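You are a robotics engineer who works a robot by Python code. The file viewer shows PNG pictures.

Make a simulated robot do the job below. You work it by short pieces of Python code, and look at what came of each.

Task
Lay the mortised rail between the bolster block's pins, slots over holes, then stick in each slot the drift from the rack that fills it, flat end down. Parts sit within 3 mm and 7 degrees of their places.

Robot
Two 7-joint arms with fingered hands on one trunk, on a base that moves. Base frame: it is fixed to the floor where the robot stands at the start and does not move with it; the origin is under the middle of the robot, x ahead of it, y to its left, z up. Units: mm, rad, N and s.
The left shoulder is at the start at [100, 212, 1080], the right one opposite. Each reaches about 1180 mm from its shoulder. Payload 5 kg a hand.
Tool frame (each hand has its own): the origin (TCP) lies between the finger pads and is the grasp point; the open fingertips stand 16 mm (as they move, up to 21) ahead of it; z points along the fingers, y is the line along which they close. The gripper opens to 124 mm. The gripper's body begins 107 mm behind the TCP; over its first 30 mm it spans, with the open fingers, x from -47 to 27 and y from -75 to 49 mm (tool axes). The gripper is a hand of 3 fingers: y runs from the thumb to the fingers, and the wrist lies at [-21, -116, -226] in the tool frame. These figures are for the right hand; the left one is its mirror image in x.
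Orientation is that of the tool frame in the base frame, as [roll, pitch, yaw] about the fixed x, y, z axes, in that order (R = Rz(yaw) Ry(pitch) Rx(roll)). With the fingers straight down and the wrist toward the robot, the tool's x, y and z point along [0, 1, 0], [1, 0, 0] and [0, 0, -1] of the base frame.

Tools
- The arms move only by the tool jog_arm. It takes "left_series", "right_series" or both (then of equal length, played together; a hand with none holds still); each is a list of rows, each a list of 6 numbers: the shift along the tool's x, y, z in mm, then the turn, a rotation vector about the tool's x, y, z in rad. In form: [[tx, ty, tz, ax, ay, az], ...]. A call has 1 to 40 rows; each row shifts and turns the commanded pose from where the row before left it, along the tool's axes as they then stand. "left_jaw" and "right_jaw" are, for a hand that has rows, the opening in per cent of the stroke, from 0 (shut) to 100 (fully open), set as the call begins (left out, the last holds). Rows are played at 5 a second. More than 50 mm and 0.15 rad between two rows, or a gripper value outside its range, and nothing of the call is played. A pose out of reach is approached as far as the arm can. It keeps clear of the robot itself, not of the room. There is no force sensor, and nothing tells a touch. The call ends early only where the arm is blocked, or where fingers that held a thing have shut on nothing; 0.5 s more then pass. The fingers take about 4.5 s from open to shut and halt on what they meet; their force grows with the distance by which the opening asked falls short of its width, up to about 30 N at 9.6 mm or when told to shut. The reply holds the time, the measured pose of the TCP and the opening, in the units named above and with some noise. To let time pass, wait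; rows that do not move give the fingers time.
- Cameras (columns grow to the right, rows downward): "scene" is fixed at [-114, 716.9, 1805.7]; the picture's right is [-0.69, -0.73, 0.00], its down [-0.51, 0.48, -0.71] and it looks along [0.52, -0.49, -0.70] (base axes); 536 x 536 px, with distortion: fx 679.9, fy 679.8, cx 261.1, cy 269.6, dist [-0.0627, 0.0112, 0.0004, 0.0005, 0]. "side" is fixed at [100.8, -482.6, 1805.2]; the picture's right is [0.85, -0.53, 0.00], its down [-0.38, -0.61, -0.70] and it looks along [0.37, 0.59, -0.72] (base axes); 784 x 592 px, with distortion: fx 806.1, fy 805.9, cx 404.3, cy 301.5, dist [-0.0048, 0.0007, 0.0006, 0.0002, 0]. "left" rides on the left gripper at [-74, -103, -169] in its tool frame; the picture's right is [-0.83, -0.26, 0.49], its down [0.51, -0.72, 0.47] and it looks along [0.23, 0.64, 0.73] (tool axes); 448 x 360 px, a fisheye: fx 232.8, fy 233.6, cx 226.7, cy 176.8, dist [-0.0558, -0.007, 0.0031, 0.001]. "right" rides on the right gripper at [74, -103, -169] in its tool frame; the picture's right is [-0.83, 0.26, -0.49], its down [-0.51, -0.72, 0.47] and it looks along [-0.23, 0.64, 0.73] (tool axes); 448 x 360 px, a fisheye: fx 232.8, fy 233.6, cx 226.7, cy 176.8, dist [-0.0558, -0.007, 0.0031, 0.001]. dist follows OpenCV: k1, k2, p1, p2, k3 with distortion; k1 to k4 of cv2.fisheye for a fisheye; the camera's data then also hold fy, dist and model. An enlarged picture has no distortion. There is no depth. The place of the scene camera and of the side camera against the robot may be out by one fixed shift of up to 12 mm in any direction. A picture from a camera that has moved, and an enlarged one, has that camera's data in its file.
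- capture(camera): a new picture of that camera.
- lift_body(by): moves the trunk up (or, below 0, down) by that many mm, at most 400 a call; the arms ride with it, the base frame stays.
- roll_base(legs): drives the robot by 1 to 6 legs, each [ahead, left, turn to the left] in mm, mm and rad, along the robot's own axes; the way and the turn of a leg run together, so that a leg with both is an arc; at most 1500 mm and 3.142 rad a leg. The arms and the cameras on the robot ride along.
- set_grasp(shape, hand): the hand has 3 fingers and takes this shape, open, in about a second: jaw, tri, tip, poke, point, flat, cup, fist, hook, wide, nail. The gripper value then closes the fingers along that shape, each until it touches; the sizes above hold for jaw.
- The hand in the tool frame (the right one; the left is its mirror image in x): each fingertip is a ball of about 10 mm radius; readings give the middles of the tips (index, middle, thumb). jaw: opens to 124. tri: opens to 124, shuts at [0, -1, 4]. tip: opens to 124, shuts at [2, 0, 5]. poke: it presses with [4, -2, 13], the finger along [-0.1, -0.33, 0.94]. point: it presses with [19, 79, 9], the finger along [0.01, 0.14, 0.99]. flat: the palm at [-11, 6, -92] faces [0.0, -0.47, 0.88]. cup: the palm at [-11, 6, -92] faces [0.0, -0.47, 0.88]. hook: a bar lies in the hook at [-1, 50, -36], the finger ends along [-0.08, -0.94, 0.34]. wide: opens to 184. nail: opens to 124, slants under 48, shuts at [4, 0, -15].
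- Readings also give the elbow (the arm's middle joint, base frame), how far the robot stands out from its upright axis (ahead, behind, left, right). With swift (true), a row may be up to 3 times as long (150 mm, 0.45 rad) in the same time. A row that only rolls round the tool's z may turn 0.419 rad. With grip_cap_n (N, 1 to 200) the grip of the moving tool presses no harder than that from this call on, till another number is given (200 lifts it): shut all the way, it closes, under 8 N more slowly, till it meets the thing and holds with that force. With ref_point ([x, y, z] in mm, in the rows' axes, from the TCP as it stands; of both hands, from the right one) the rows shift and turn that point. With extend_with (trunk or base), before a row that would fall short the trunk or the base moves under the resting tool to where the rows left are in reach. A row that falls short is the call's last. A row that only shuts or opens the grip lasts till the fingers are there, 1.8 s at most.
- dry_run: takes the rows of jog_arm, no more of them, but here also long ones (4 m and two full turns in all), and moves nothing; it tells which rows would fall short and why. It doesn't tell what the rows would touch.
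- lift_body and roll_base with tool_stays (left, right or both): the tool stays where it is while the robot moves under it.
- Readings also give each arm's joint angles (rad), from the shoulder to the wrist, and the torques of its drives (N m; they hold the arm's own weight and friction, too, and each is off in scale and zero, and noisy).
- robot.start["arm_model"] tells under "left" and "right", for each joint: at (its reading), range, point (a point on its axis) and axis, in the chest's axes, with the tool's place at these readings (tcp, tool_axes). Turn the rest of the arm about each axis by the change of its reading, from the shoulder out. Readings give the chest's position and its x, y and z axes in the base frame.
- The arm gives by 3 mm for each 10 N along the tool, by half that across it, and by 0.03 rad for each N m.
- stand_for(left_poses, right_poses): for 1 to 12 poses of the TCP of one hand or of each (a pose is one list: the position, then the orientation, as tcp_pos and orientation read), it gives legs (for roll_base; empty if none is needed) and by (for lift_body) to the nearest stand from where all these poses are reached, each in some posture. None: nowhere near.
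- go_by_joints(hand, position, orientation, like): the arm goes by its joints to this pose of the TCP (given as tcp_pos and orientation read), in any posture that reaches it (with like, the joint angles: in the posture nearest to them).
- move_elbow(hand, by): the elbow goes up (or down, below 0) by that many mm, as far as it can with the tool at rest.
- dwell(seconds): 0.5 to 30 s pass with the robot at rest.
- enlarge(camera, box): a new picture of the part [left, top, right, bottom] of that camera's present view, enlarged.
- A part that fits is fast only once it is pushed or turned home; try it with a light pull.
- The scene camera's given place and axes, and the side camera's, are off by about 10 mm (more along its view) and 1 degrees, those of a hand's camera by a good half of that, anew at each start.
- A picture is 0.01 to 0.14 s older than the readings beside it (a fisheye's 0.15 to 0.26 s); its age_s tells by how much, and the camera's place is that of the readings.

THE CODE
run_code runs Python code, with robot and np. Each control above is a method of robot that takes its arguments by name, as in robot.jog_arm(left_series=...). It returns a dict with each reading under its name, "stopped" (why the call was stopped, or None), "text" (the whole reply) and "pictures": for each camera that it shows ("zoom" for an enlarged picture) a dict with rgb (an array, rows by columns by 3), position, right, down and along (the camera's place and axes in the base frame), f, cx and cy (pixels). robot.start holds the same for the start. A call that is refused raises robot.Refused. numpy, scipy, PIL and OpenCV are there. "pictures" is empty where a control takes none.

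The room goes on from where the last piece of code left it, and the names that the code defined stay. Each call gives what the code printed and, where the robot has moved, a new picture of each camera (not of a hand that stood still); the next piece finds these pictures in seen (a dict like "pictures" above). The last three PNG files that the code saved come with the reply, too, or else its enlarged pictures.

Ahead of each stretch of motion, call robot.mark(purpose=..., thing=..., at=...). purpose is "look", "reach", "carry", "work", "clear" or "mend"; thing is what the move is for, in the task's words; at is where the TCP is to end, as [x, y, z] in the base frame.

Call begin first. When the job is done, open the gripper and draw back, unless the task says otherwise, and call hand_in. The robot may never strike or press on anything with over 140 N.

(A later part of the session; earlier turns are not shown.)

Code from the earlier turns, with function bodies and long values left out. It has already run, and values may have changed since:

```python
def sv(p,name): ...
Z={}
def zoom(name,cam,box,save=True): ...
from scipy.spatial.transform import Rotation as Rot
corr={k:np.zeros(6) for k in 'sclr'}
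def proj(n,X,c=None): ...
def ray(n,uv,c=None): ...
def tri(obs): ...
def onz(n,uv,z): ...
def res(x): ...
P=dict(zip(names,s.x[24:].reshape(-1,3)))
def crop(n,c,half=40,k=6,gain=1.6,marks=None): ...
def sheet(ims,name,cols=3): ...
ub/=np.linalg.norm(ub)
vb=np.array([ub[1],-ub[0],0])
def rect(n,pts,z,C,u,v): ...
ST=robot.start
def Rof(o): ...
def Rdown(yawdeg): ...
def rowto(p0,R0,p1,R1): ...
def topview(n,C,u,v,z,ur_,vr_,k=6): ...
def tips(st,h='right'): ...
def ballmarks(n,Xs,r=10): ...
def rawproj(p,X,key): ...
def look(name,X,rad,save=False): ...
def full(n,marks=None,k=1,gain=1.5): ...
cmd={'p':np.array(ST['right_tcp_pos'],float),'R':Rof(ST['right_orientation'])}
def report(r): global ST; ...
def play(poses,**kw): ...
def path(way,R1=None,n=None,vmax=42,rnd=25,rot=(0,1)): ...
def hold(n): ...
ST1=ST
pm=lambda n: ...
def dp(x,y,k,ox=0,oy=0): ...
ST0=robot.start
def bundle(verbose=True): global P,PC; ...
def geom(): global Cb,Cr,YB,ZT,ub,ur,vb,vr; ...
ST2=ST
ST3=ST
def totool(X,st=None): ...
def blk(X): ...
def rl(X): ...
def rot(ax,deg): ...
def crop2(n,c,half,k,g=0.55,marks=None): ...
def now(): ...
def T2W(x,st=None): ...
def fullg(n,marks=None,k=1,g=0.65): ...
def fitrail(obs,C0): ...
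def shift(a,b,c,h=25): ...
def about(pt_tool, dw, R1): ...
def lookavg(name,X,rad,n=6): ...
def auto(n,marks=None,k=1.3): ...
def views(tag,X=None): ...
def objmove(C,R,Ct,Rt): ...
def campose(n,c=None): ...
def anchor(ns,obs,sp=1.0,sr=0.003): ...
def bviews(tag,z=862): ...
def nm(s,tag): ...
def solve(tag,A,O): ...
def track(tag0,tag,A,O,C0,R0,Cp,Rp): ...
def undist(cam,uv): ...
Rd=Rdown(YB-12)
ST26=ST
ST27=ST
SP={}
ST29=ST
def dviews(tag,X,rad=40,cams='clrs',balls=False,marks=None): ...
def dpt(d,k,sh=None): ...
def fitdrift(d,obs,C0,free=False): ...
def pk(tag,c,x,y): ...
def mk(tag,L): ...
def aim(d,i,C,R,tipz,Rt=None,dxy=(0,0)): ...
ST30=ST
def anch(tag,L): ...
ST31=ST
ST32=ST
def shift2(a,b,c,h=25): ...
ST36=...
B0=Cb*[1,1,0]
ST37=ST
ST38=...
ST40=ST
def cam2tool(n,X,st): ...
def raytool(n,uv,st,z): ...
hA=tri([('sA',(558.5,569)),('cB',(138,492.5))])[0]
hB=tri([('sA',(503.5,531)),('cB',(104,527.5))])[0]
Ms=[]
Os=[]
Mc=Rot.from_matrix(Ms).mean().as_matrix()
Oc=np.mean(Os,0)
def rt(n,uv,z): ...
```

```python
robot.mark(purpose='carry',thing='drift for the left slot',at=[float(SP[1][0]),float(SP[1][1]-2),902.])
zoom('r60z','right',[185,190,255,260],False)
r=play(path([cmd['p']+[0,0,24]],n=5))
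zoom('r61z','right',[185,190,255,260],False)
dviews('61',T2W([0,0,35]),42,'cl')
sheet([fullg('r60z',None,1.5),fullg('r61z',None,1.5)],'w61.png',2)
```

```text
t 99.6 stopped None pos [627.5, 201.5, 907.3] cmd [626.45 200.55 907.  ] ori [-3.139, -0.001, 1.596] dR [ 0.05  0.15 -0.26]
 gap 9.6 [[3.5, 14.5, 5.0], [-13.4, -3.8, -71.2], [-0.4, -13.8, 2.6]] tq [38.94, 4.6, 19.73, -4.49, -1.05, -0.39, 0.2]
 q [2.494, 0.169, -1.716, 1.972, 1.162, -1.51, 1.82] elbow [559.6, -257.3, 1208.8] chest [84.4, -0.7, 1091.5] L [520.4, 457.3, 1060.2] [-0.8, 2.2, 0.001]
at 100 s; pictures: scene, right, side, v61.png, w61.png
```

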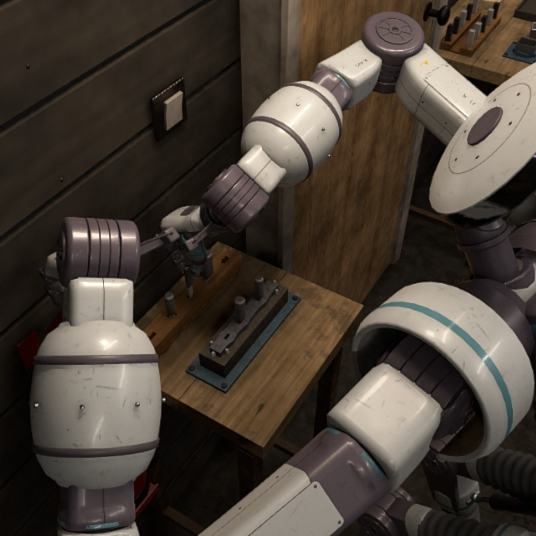

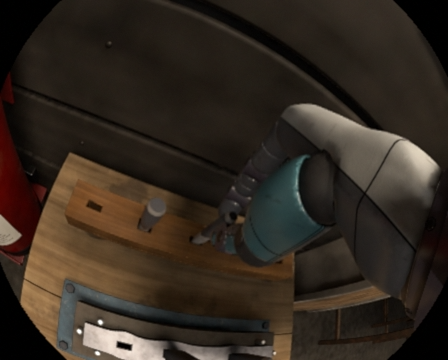

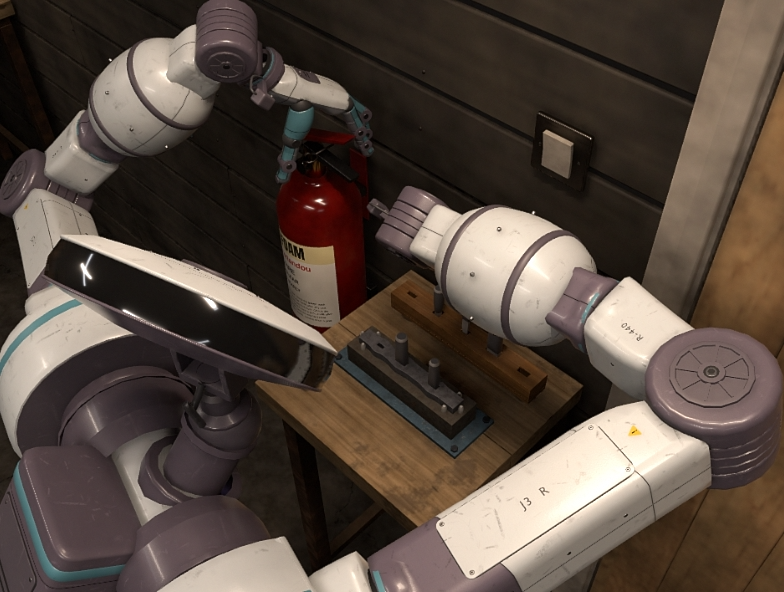

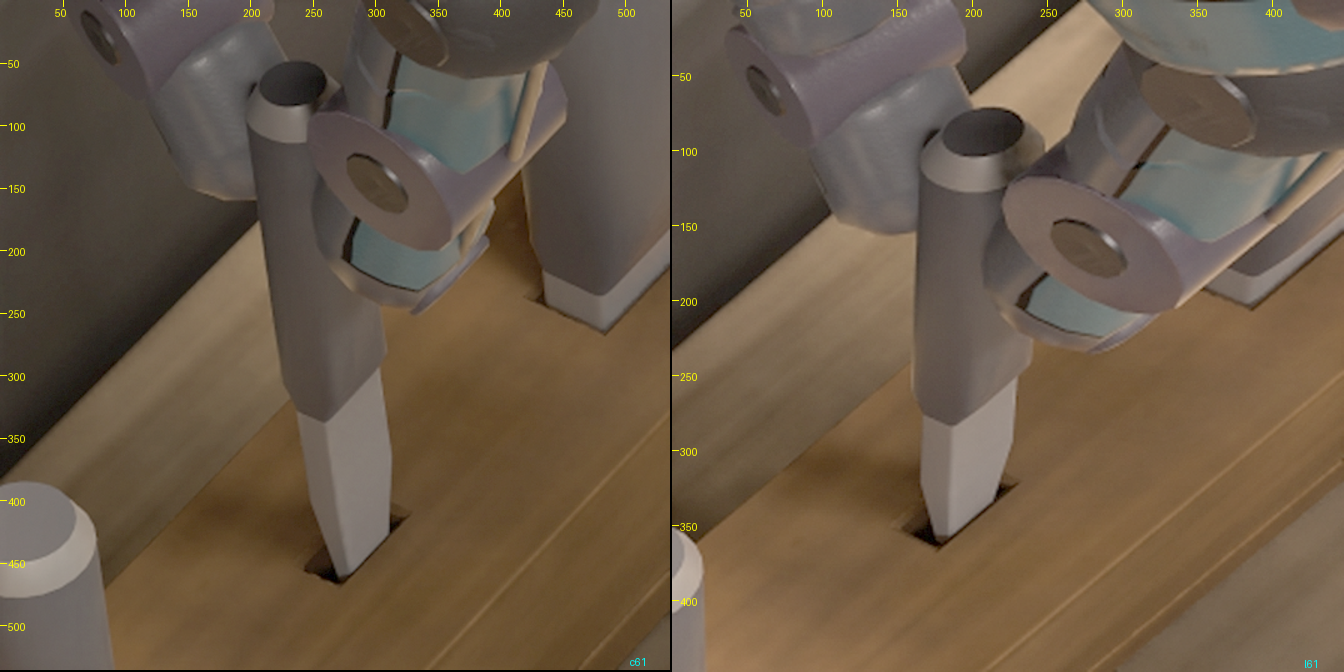

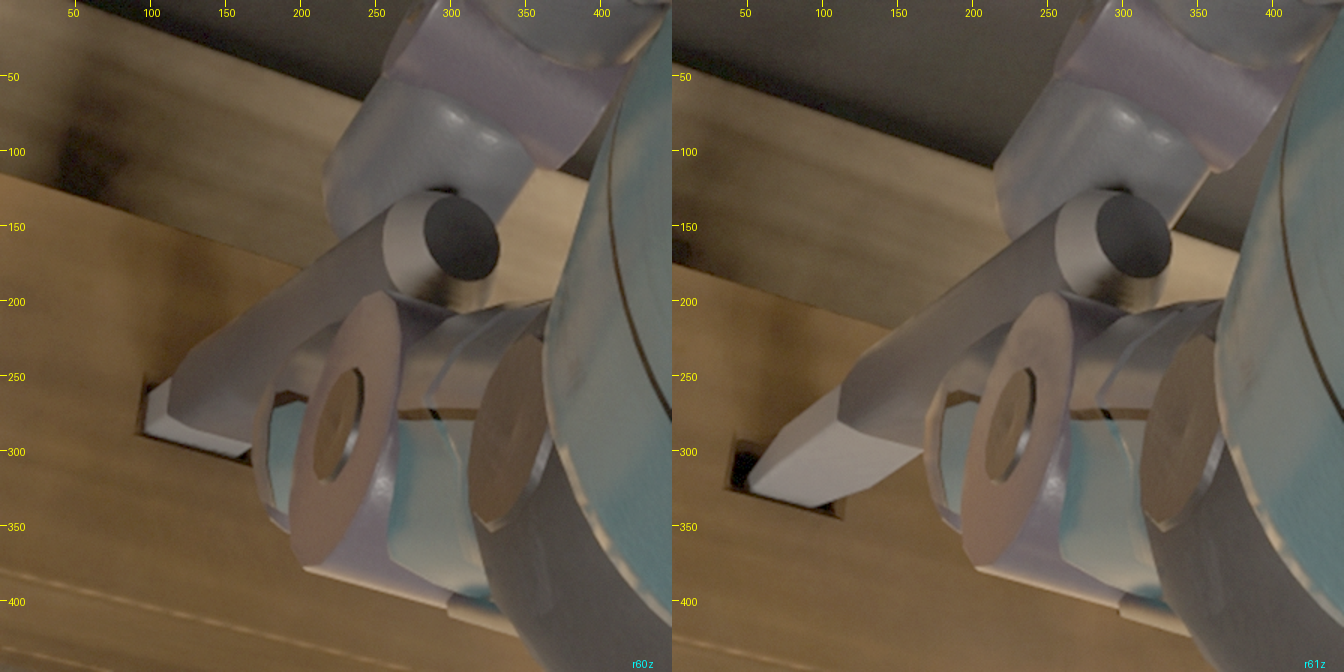

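```python
r=play(path([cmd['p']+[0,0,40]],n=6))
ST42=ST
zoom('r62z','right',[185,190,255,260],False)
dviews('62',T2W([0,-2,42]),46)
```

```text
t 101.1 stopped None pos [627.3, 201.8, 946.8] cmd [626.45 200.55 947.  ] ori [-3.139, -0.002, 1.596] dR [ 0.11  0.15 -0.26]
 gap 9.8 [[3.5, 14.5, 5.0], [-13.4, -3.8, -71.2], [1.4, -13.8, 3.1]] tq [39.15, 4.12, 19.69, -5.08, -1.17, -0.46, 0.23]
 q [2.536, 0.176, -1.67, 1.958, 1.222, -1.531, 1.782] elbow [553.4, -261.0, 1230.2] chest [85.1, 0.5, 1092.4] L [520.7, 457.1, 1060.0] [-0.8, 2.2, 0.001]
at 101 s; pictures: scene, right, side, v62.png
```

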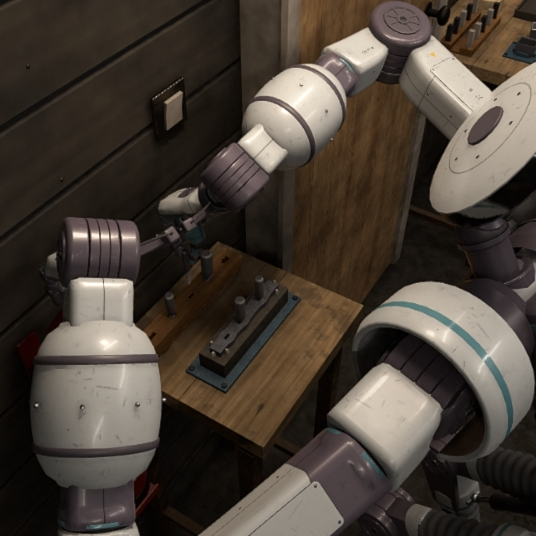

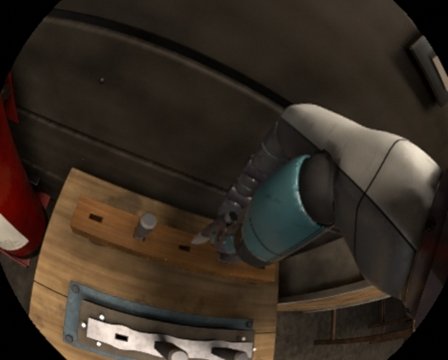

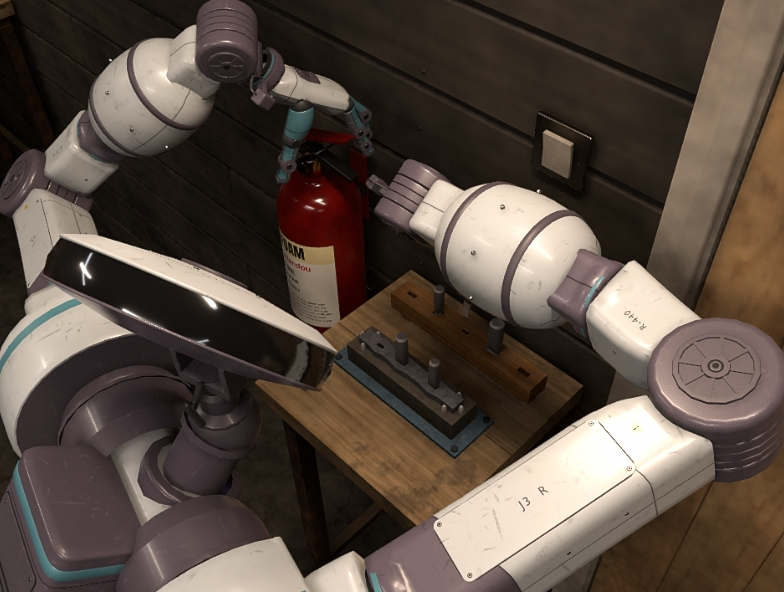

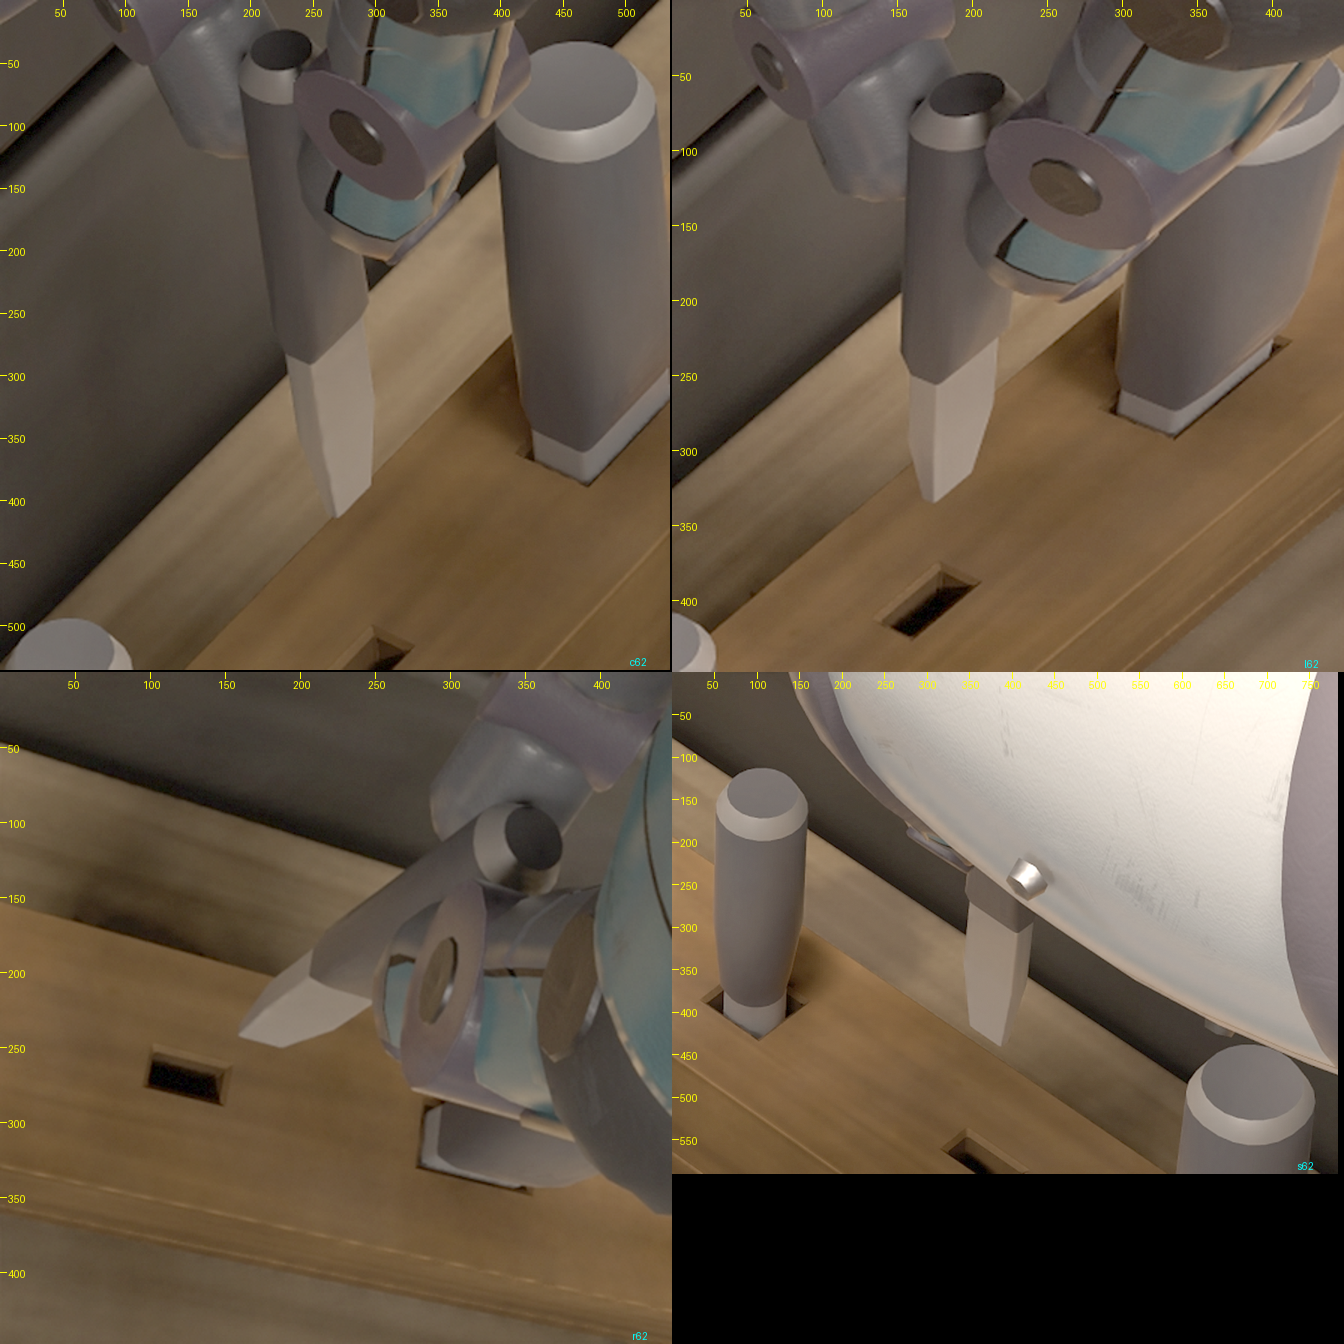

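```python
hC=tri([('sB',(339.5,366.5)),('cB',(281,354))])[0]; hD=tri([('sB',(252,305)),('cB',(229,409.5))])[0]
anchor(['l62'],[('l62',hA,pk('62','l',983,582)),('l62',hB,pk('62','l',912,639)),('l62',hD,pk('62','l',1175,438)),('l62',hC,pk('62','l',1293,341))])
anchor(['r62'],[('r62',hA,pk('62','r',225,1107)),('r62',hB,pk('62','r',143,1087)),('r62',hD,pk('62','r',415,1168)),('r62',hC,pk('62','r',532,1195))])
C1,Rr1=fitdrift('D3',mk('62',[('c','sLf',285,353),('c','sLn',311,366),('c','sRn',362,316),('c','tLn',338,519),('c','tLf',326,514),('c','tRn',371,484),('c','top',281,50),
('l','sLf',909,373),('l','sLn',937,387),('l','sRn',998,336),('l','tLn',936,503),('l','tLf',923,498),('l','tRn',973,472),('l','top',968,95),
('r','sLn',308,975),('r','sLf',312,948),('r','top',533,841),('r','tLn',238,1037),('r','tRn',281,1049),
('s','sLn',969,899),('s','sRn',1018,934),('s','sRf',1034,921),('s','tLn',969,1025),('s','tRn',1001,1047)]),T2W([0,0,42]),True)
p1,R1=aim('D3',1,C1,Rr1,866)
print(blk(p1),np.degrees(Rot.from_matrix(R1@cmd['R'].T).as_rotvec()))
r=play(path([B0+18*ub+85*vb+[0,0,952],B0+60*ub+35*vb+[0,0,952],p1+[0,0,9],p1],R1,n=12,rnd=30,rot=(0.05,0.9))+[(p1,R1)])
ST43=ST
dviews('63',SP[1]+[0,0,28],46)
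```

```text
anchor ['l62'] [0.27 0.58 0.05] [-0.16 -0.   -0.01] res [-0.5 -0.7  0.6  0.5  0.4  0.8 -0.5 -0.6]
anchor ['r62'] [-0.49 -0.02  0.58] [ 0.07 -0.12 -0.01] res [ 0.2 -0.2  0.1  0.4 -0.   0.1 -0.4 -0.3]
shape [32.61  7.83  2.25]
D3 C [625.36 203.9  905.9 ] yaw,tiltv,tiltu [13.85 -0.22  1.57] rms 1.69 max 4.1 tip [  0.23 128.22 873.31]
[ 58.35  -1.3  939.72] [ 0.59 -1.47 -0.14]
t 103.8 stopped None pos [484.7, 230.6, 939.5] cmd [484.92 229.35 939.72] ori [3.12, -0.013, 1.596] dR [ 0.19  0.25 -0.13]
 gap 9.8 [[3.5, 14.5, 5.0], [-13.4, -3.8, -71.2], [1.4, -13.8, 3.1]] tq [33.09, 6.99, 17.53, -5.29, -1.33, -0.75, 0.2]
 q [2.567, 0.03, -1.609, 2.159, 1.274, -1.679, 2.103] elbow [548.7, -191.5, 1248.0] chest [85.0, 0.5, 1092.0] L [520.7, 457.2, 1060.2] [-0.8, 2.2, 0.001]
at 104 s; pictures: scene, right, side, v63.png
```

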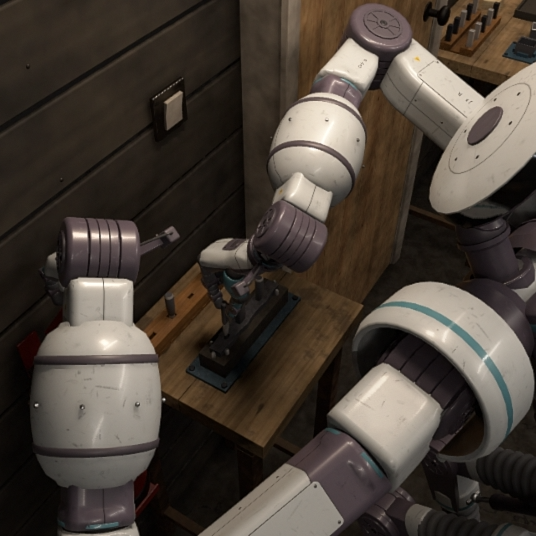

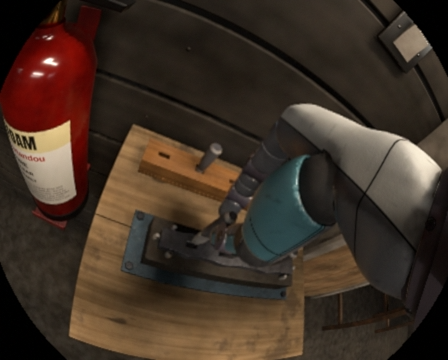

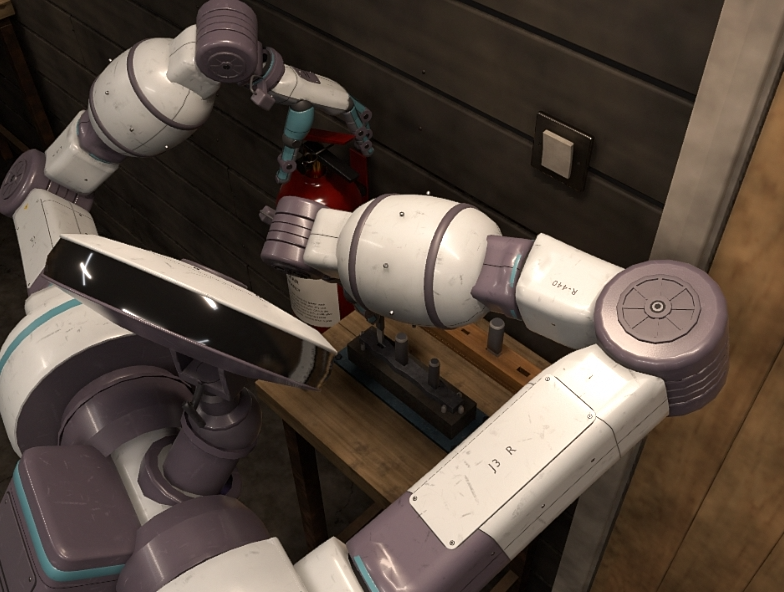

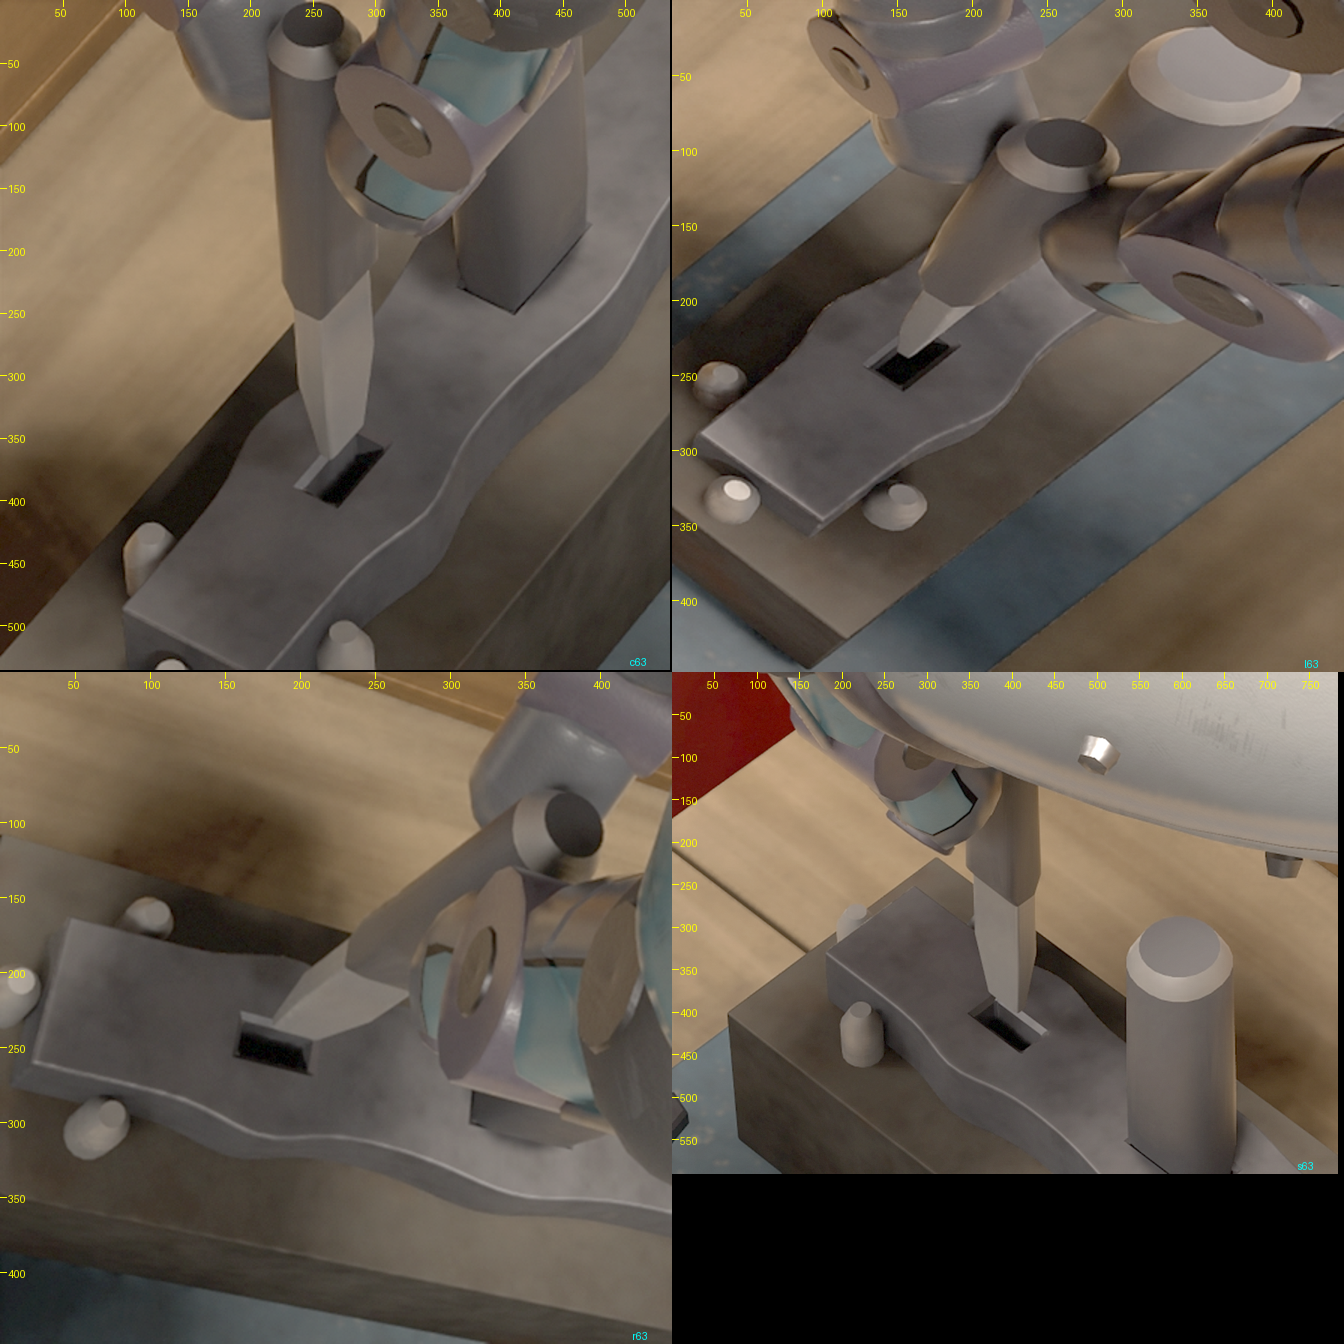

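```python
anch('63',[('l','S1Lf',862,364),('l','S1Ln',903,391),('l','S1Rn',962,346),('l','PLn',904,496),('l','PLe',737,490),('r','S1Lf',242,1011),('r','S1Ln',232,1057),('r','S1Rn',312,1077),('r','PLn',112,1114),('r','PLe',21,981),('r','PLf',153,911)])
C1,Rr1=fitdrift('D3',mk('63',[('c','sLf',293,309),('c','sLn',321,321),('c','sRn',370,270),('c','tLn',331,461),('c','tLf',318,455),('c','tRn',363,425),('c','top',312,26),
('l','sLf',921,289),('l','sLn',954,309),('l','tLn',912,358),('l','tLf',897,350),('l','top',1066,143),
('r','sLn',344,967),('r','sLf',348,940),('r','top',574,827),('r','tLn',272,1031),('r','tRn',316,1042),
('s','sLn',973,876),('s','sRn',1018,905),('s','sRf',1035,892),('s','tLn',989,990),('s','tRn',1019,1012)]),SP[1]+[0,0,37],True)
print(blk(SP[1]))
e=blk(C1+Rr1@dpt('D3','tip'))-blk(SP[1])
if np.hypot(*e[:2])<2.5:
    p1,R1=aim('D3',1,C1,Rr1,840); z0=cmd['p'][2]
    r=play(path([p1*[1,1,0]+[0,0,z0-3],p1],R1,n=7,rnd=2,rot=(0,0.2)))
    ST44=ST
    dviews('64',SP[1]+[0,0,22],42,'cr')
```

```text
anchor ['l63'] [0.4  0.66 0.28] [-0.07  0.01  0.04] res [ 0.1  0.8 -0.   0.7  0.1 -0.7 -0.4 -0.8  0.3  0.1]
anchor ['r63'] [ 0.29 -1.65 -0.11] [ 0.15  0.09 -0.04] res [-1.3 -0.1 -0.6 -0.7  1.5 -0.8 -0.4  0.5 -0.8 -0.2  1.9  1.1]
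shape [32.33  7.7   2.  ]
D3 C [485.24 233.22 899.72] yaw,tiltv,tiltu [13.21  0.45  0.52] rms 2.16 max 4.2 tip [ 62.3   -0.36 867.39]
[ 62.03  -0.44 861.23]
t 105.5 stopped None pos [484.3, 230.9, 913.6] cmd [484.16 229.47 912.34] ori [3.112, -0.008, 1.604] dR [ 0.24  0.39 -0.16]
 gap 9.8 [[3.5, 14.5, 5.0], [-13.4, -3.8, -71.2], [1.4, -13.8, 3.1]] tq [33.07, 5.98, 17.68, -4.34, -1.18, -0.84, 0.29]
 q [2.546, 0.014, -1.656, 2.168, 1.227, -1.663, 2.126] elbow [553.1, -179.6, 1232.5] chest [85.0, 0.5, 1092.4] L [520.7, 457.2, 1060.2] [-0.8, 2.2, 0.001]
at 106 s; pictures: scene, right, side, v64.png
```

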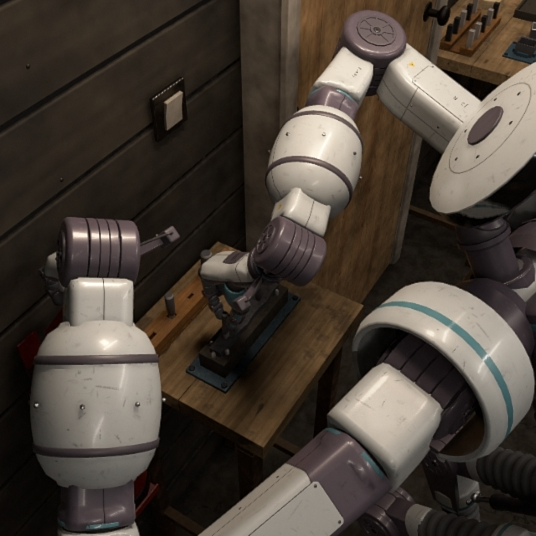

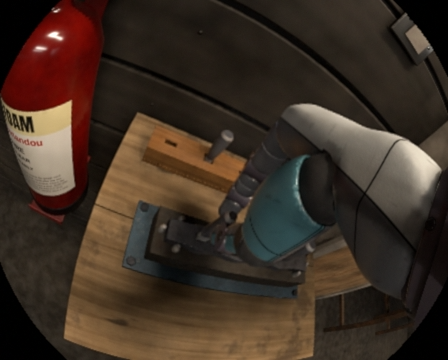

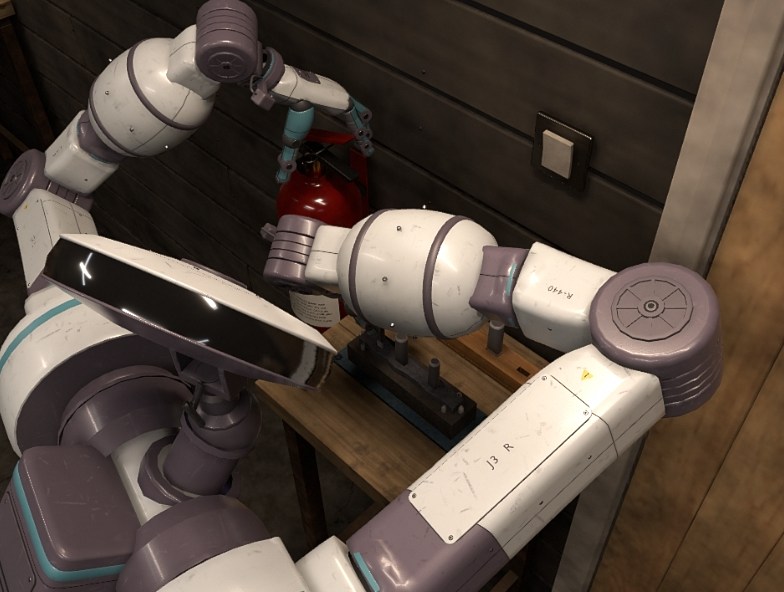

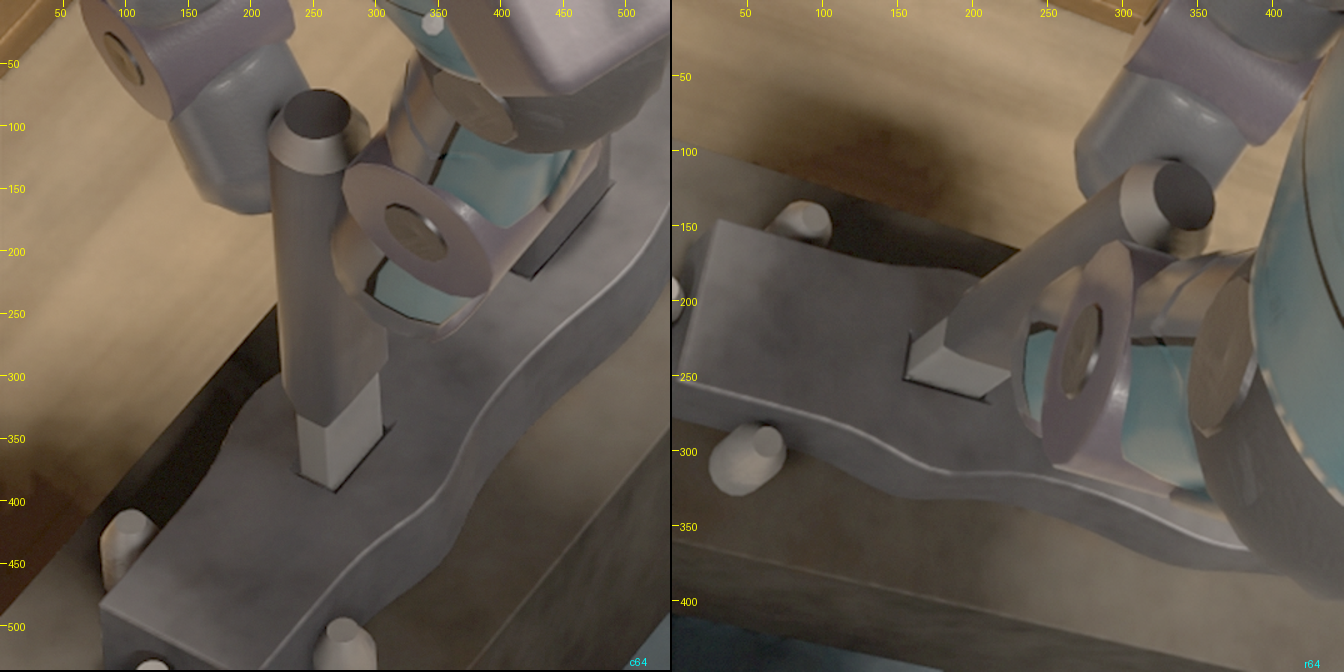

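```python
tg=cmd['p']+[0,0,-16.3]
robot.mark(purpose='work',thing='drift for the left slot',at=[float(a) for a in tg])
r=play(path([tg],n=6))
ST45=ST
dviews('65',SP[1]+[0,0,22],42,'cr')
```

```text
t 108.0 stopped None pos [484.0, 230.0, 900.3] cmd [484.16 229.47 896.04] ori [3.103, -0.002, 1.603] dR [-0.09 -0.13 -0.22]
 gap 10.0 [[3.5, 14.5, 5.0], [-13.4, -3.8, -71.2], [0.7, -13.3, 2.2]] tq [30.8, 5.86, 14.59, -3.58, -0.4, -0.56, 0.21]
 q [2.531, 0.005, -1.681, 2.173, 1.199, -1.665, 2.142] elbow [554.7, -182.3, 1227.2] chest [83.1, -0.5, 1093.2] L [520.2, 456.8, 1060.5] [-0.8, 2.2, 0.001]
at 109 s; pictures: scene, right, side, v65.png
```

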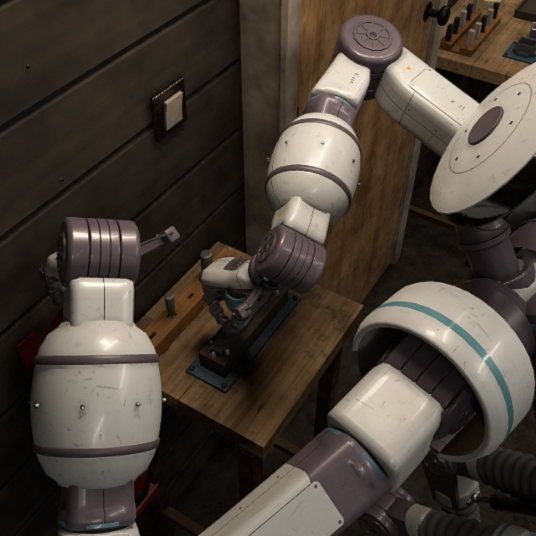

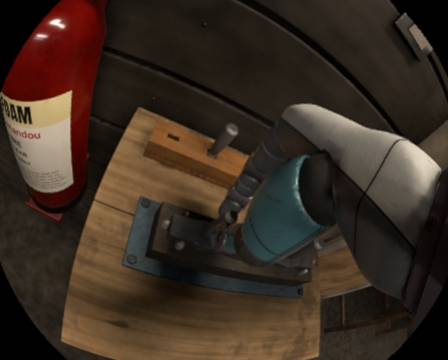

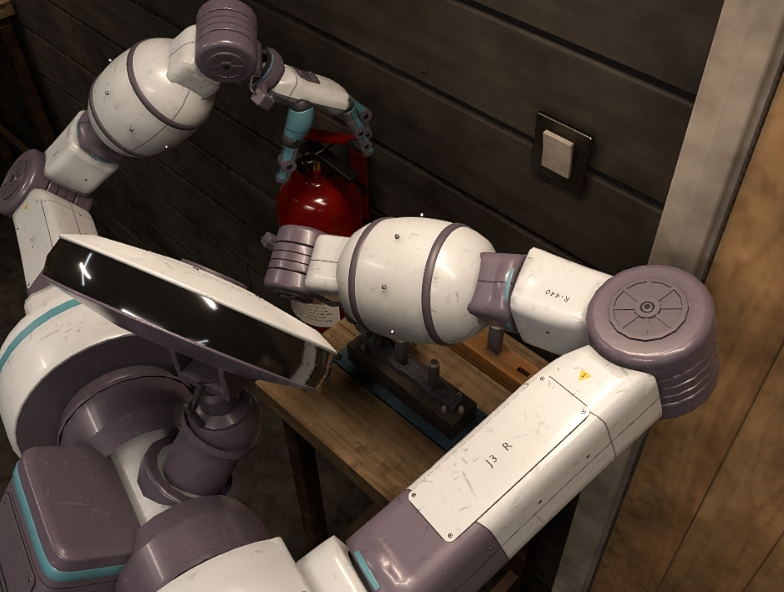

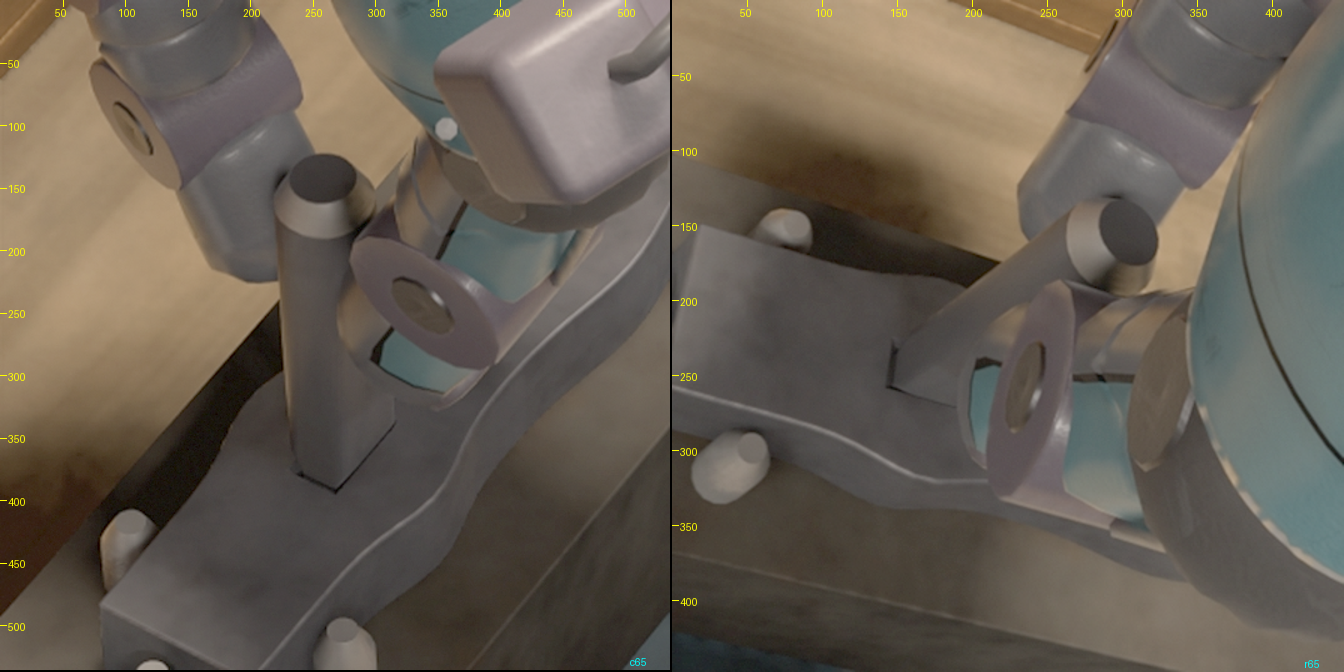

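```python
end=np.array([560.,40.,1090.])
robot.mark(purpose='clear',thing='drift for the left slot',at=[float(a) for a in end])
r=play([(cmd['p']+[0,0,3],cmd['R'])]*3,right_jaw=40)
r=play(path([cmd['p']+[0,0,95],end],Rdown(0),n=12,rnd=35,rot=(0.3,1)),right_jaw=100)
for i in (1,2,3):
    lookavg(f'cF{i}',SP[i]+[0,0,25],42,2); lookavg(f'sF{i}',SP[i]+[0,0,25],36,2)
sheet([crop2(f'cF{i}',(268,268),260,1,.7) for i in (1,2,3)]+[crop2(f'sF{i}',(392,295),260,1,.7) for i in (1,2,3)],'final.png',3)
zoom('sAll','side',[320,255,560,470],False); sv(Z['sAll'],'all.png')
```

```text
t 110.0 stopped None pos [484.2, 230.0, 900.1] cmd [484.16 229.47 899.04] ori [3.105, -0.003, 1.605] dR [-0.04 -0.02 -0.1 ]
 gap 21.5 [[1.6, 20.5, 4.4], [-12.4, -2.8, -69.1], [0.3, -19.3, 3.2]] tq [33.04, 5.75, 17.53, -3.88, -1.05, -0.82, 0.26]
 q [2.531, 0.005, -1.679, 2.173, 1.201, -1.665, 2.14] elbow [554.7, -182.3, 1227.2] chest [83.5, -0.2, 1093.1] L [520.6, 457.1, 1060.3] [-0.8, 2.2, 0.001]
t 113.0 stopped None pos [560.8, 40.9, 1089.6] cmd [ 560.   40. 1090.] ori [3.141, -0.002, 1.574] dR [ 0.11 -0.03  0.18]
 gap 117.9 [[1.2, 71.2, 3.5], [-12.8, -4.1, -56.8], [0.0, -71.8, 1.9]] tq [32.64, -0.58, 16.22, -8.1, -1.06, -0.34, 0.2]
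 q [2.677, 0.525, -1.44, 2.217, 1.471, -1.691, 1.674] elbow [485.8, -421.7, 1282.0] chest [83.6, -1.1, 1091.4] L [520.8, 457.1, 1060.0] [-0.8, 2.2, 0.001]
at 117 s; pictures: scene, right, side, final.png, all.png
```

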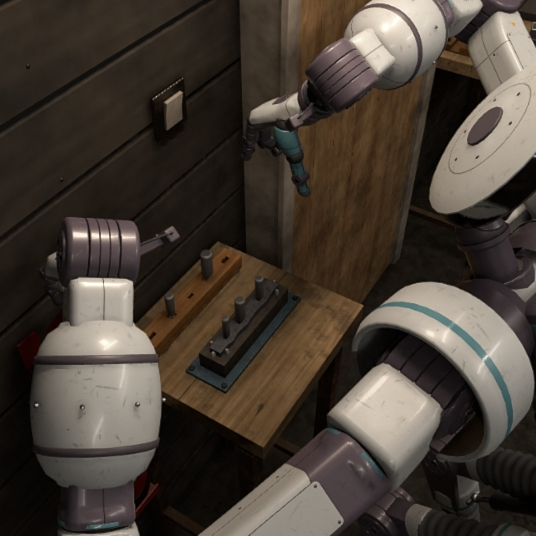

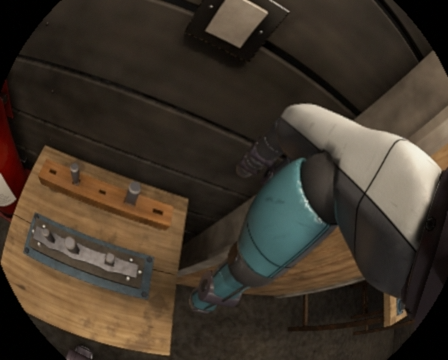

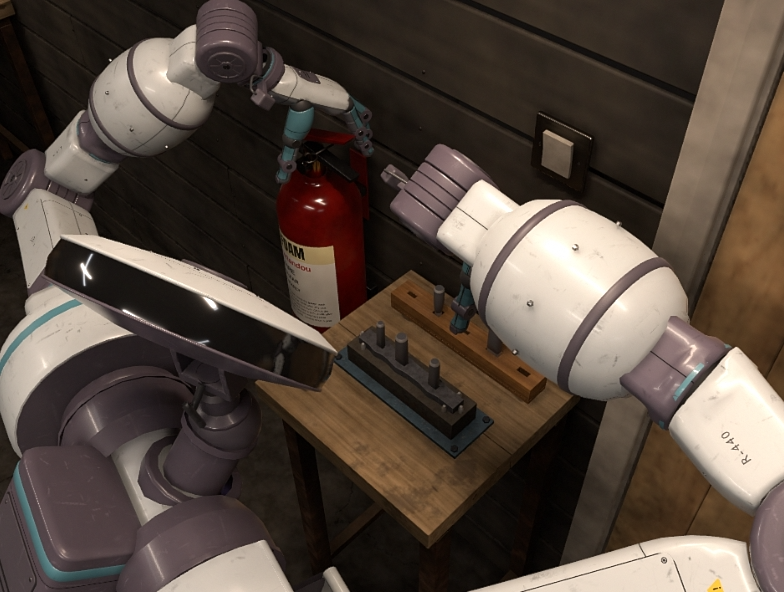

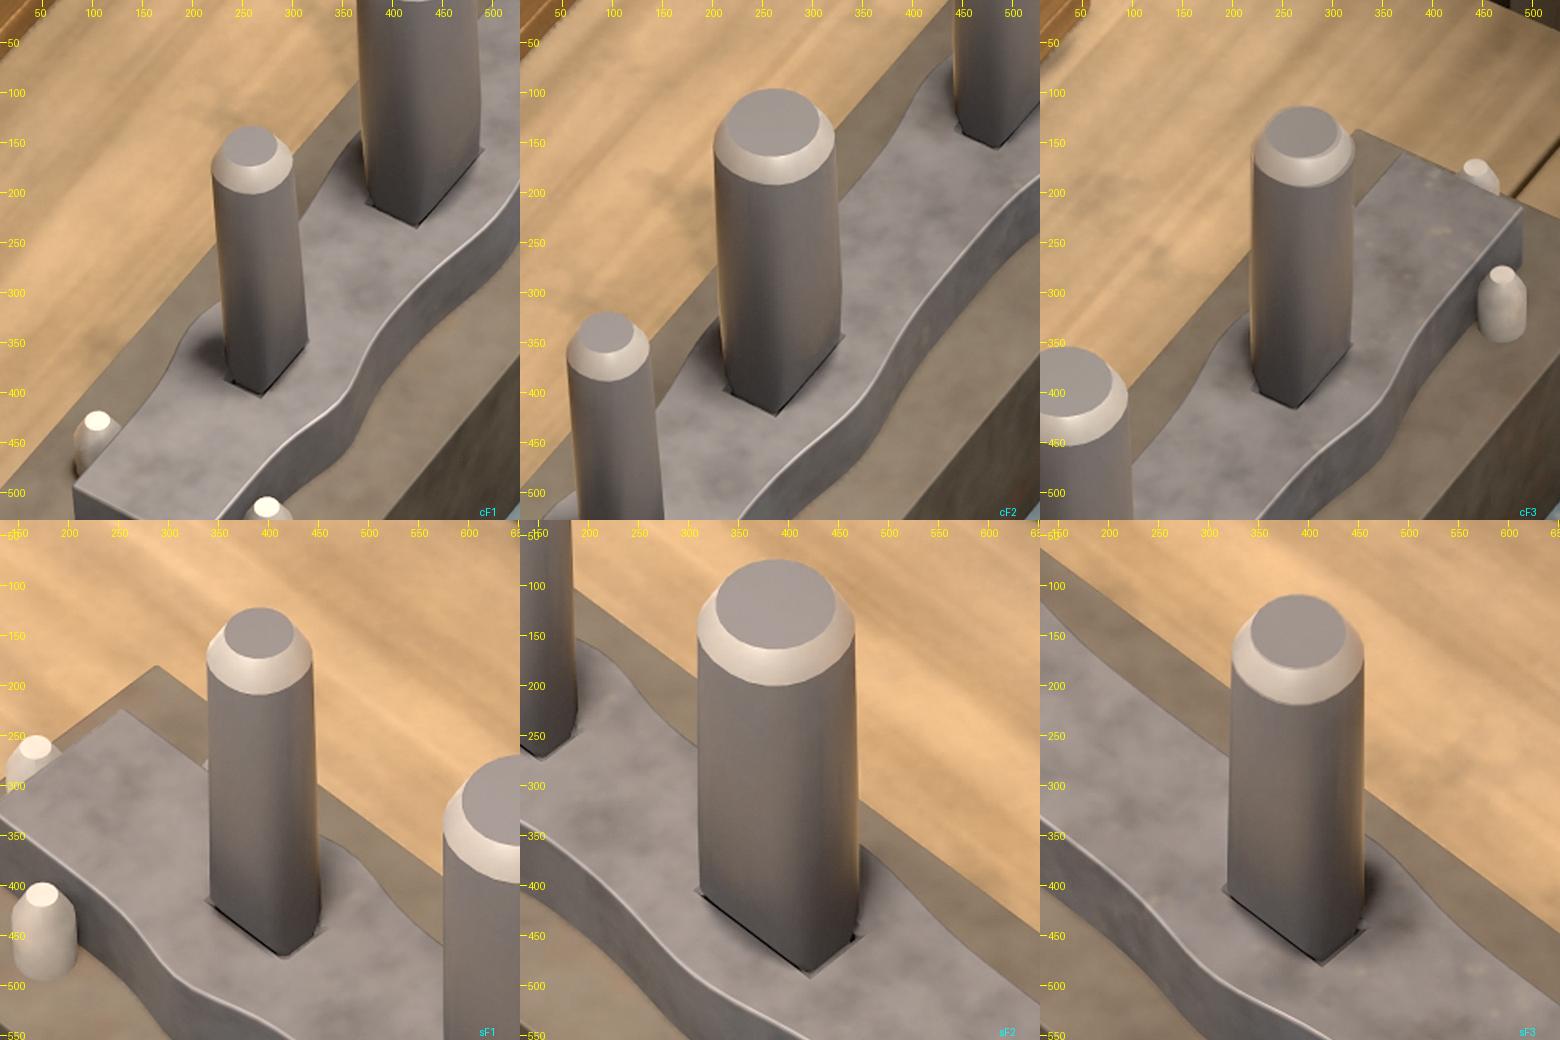

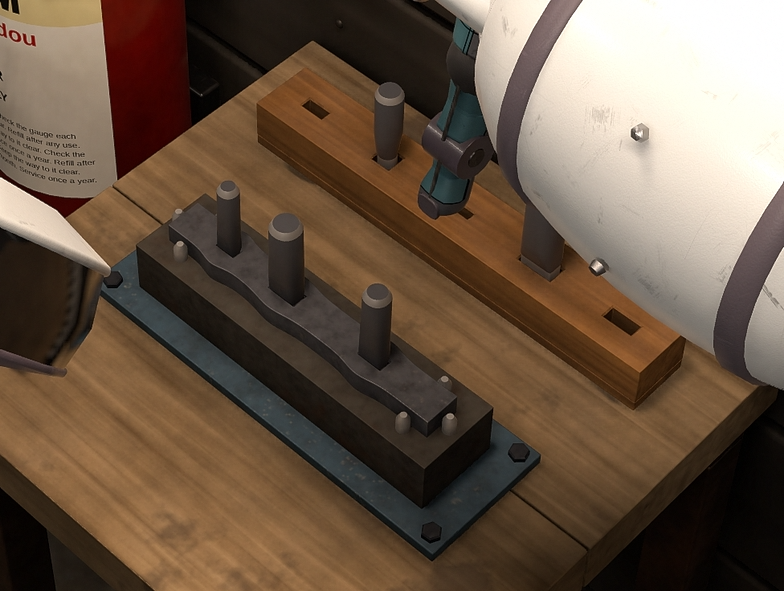

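```python
try:
    for k,(a,b,d) in {1:((257,153),(391,147),'D3'),2:((260,129),(387,118),'D5'),3:((270,139),(389,147),'D1')}.items():
        r=tri([('cF%d'%k,a),('sF%d'%k,b)])
        print(k,d,np.round(r[0]-SP[k],1), r[1:] )
except Exception as e:
    print('err',e)
from PIL import Image
p=robot.capture(camera='scene')['pictures']['scene']['rgb']
q=robot.capture(camera='side')['pictures']['side']['rgb']
Image.fromarray(np.asarray(p).astype('uint8')).resize((1072,1072),Image.LANCZOS).save('fin_scene.png')
Image.fromarray(np.asarray(q).astype('uint8')).resize((1176,888),Image.LANCZOS).save('fin_side.png')
```

```text
1 D3 [ 0.7  0.  51.9] ([0.12189702835859725, 0.12189702835875017],)
2 D5 [-0.1  0.4 58. ] ([0.14139729590120056, 0.14139729590113043],)
3 D1 [-1.  -0.1 54.8] ([0.37538176204821505, 0.3753817620481749],)
at 119 s; pictures: fin_scene.png, fin_side.png
```

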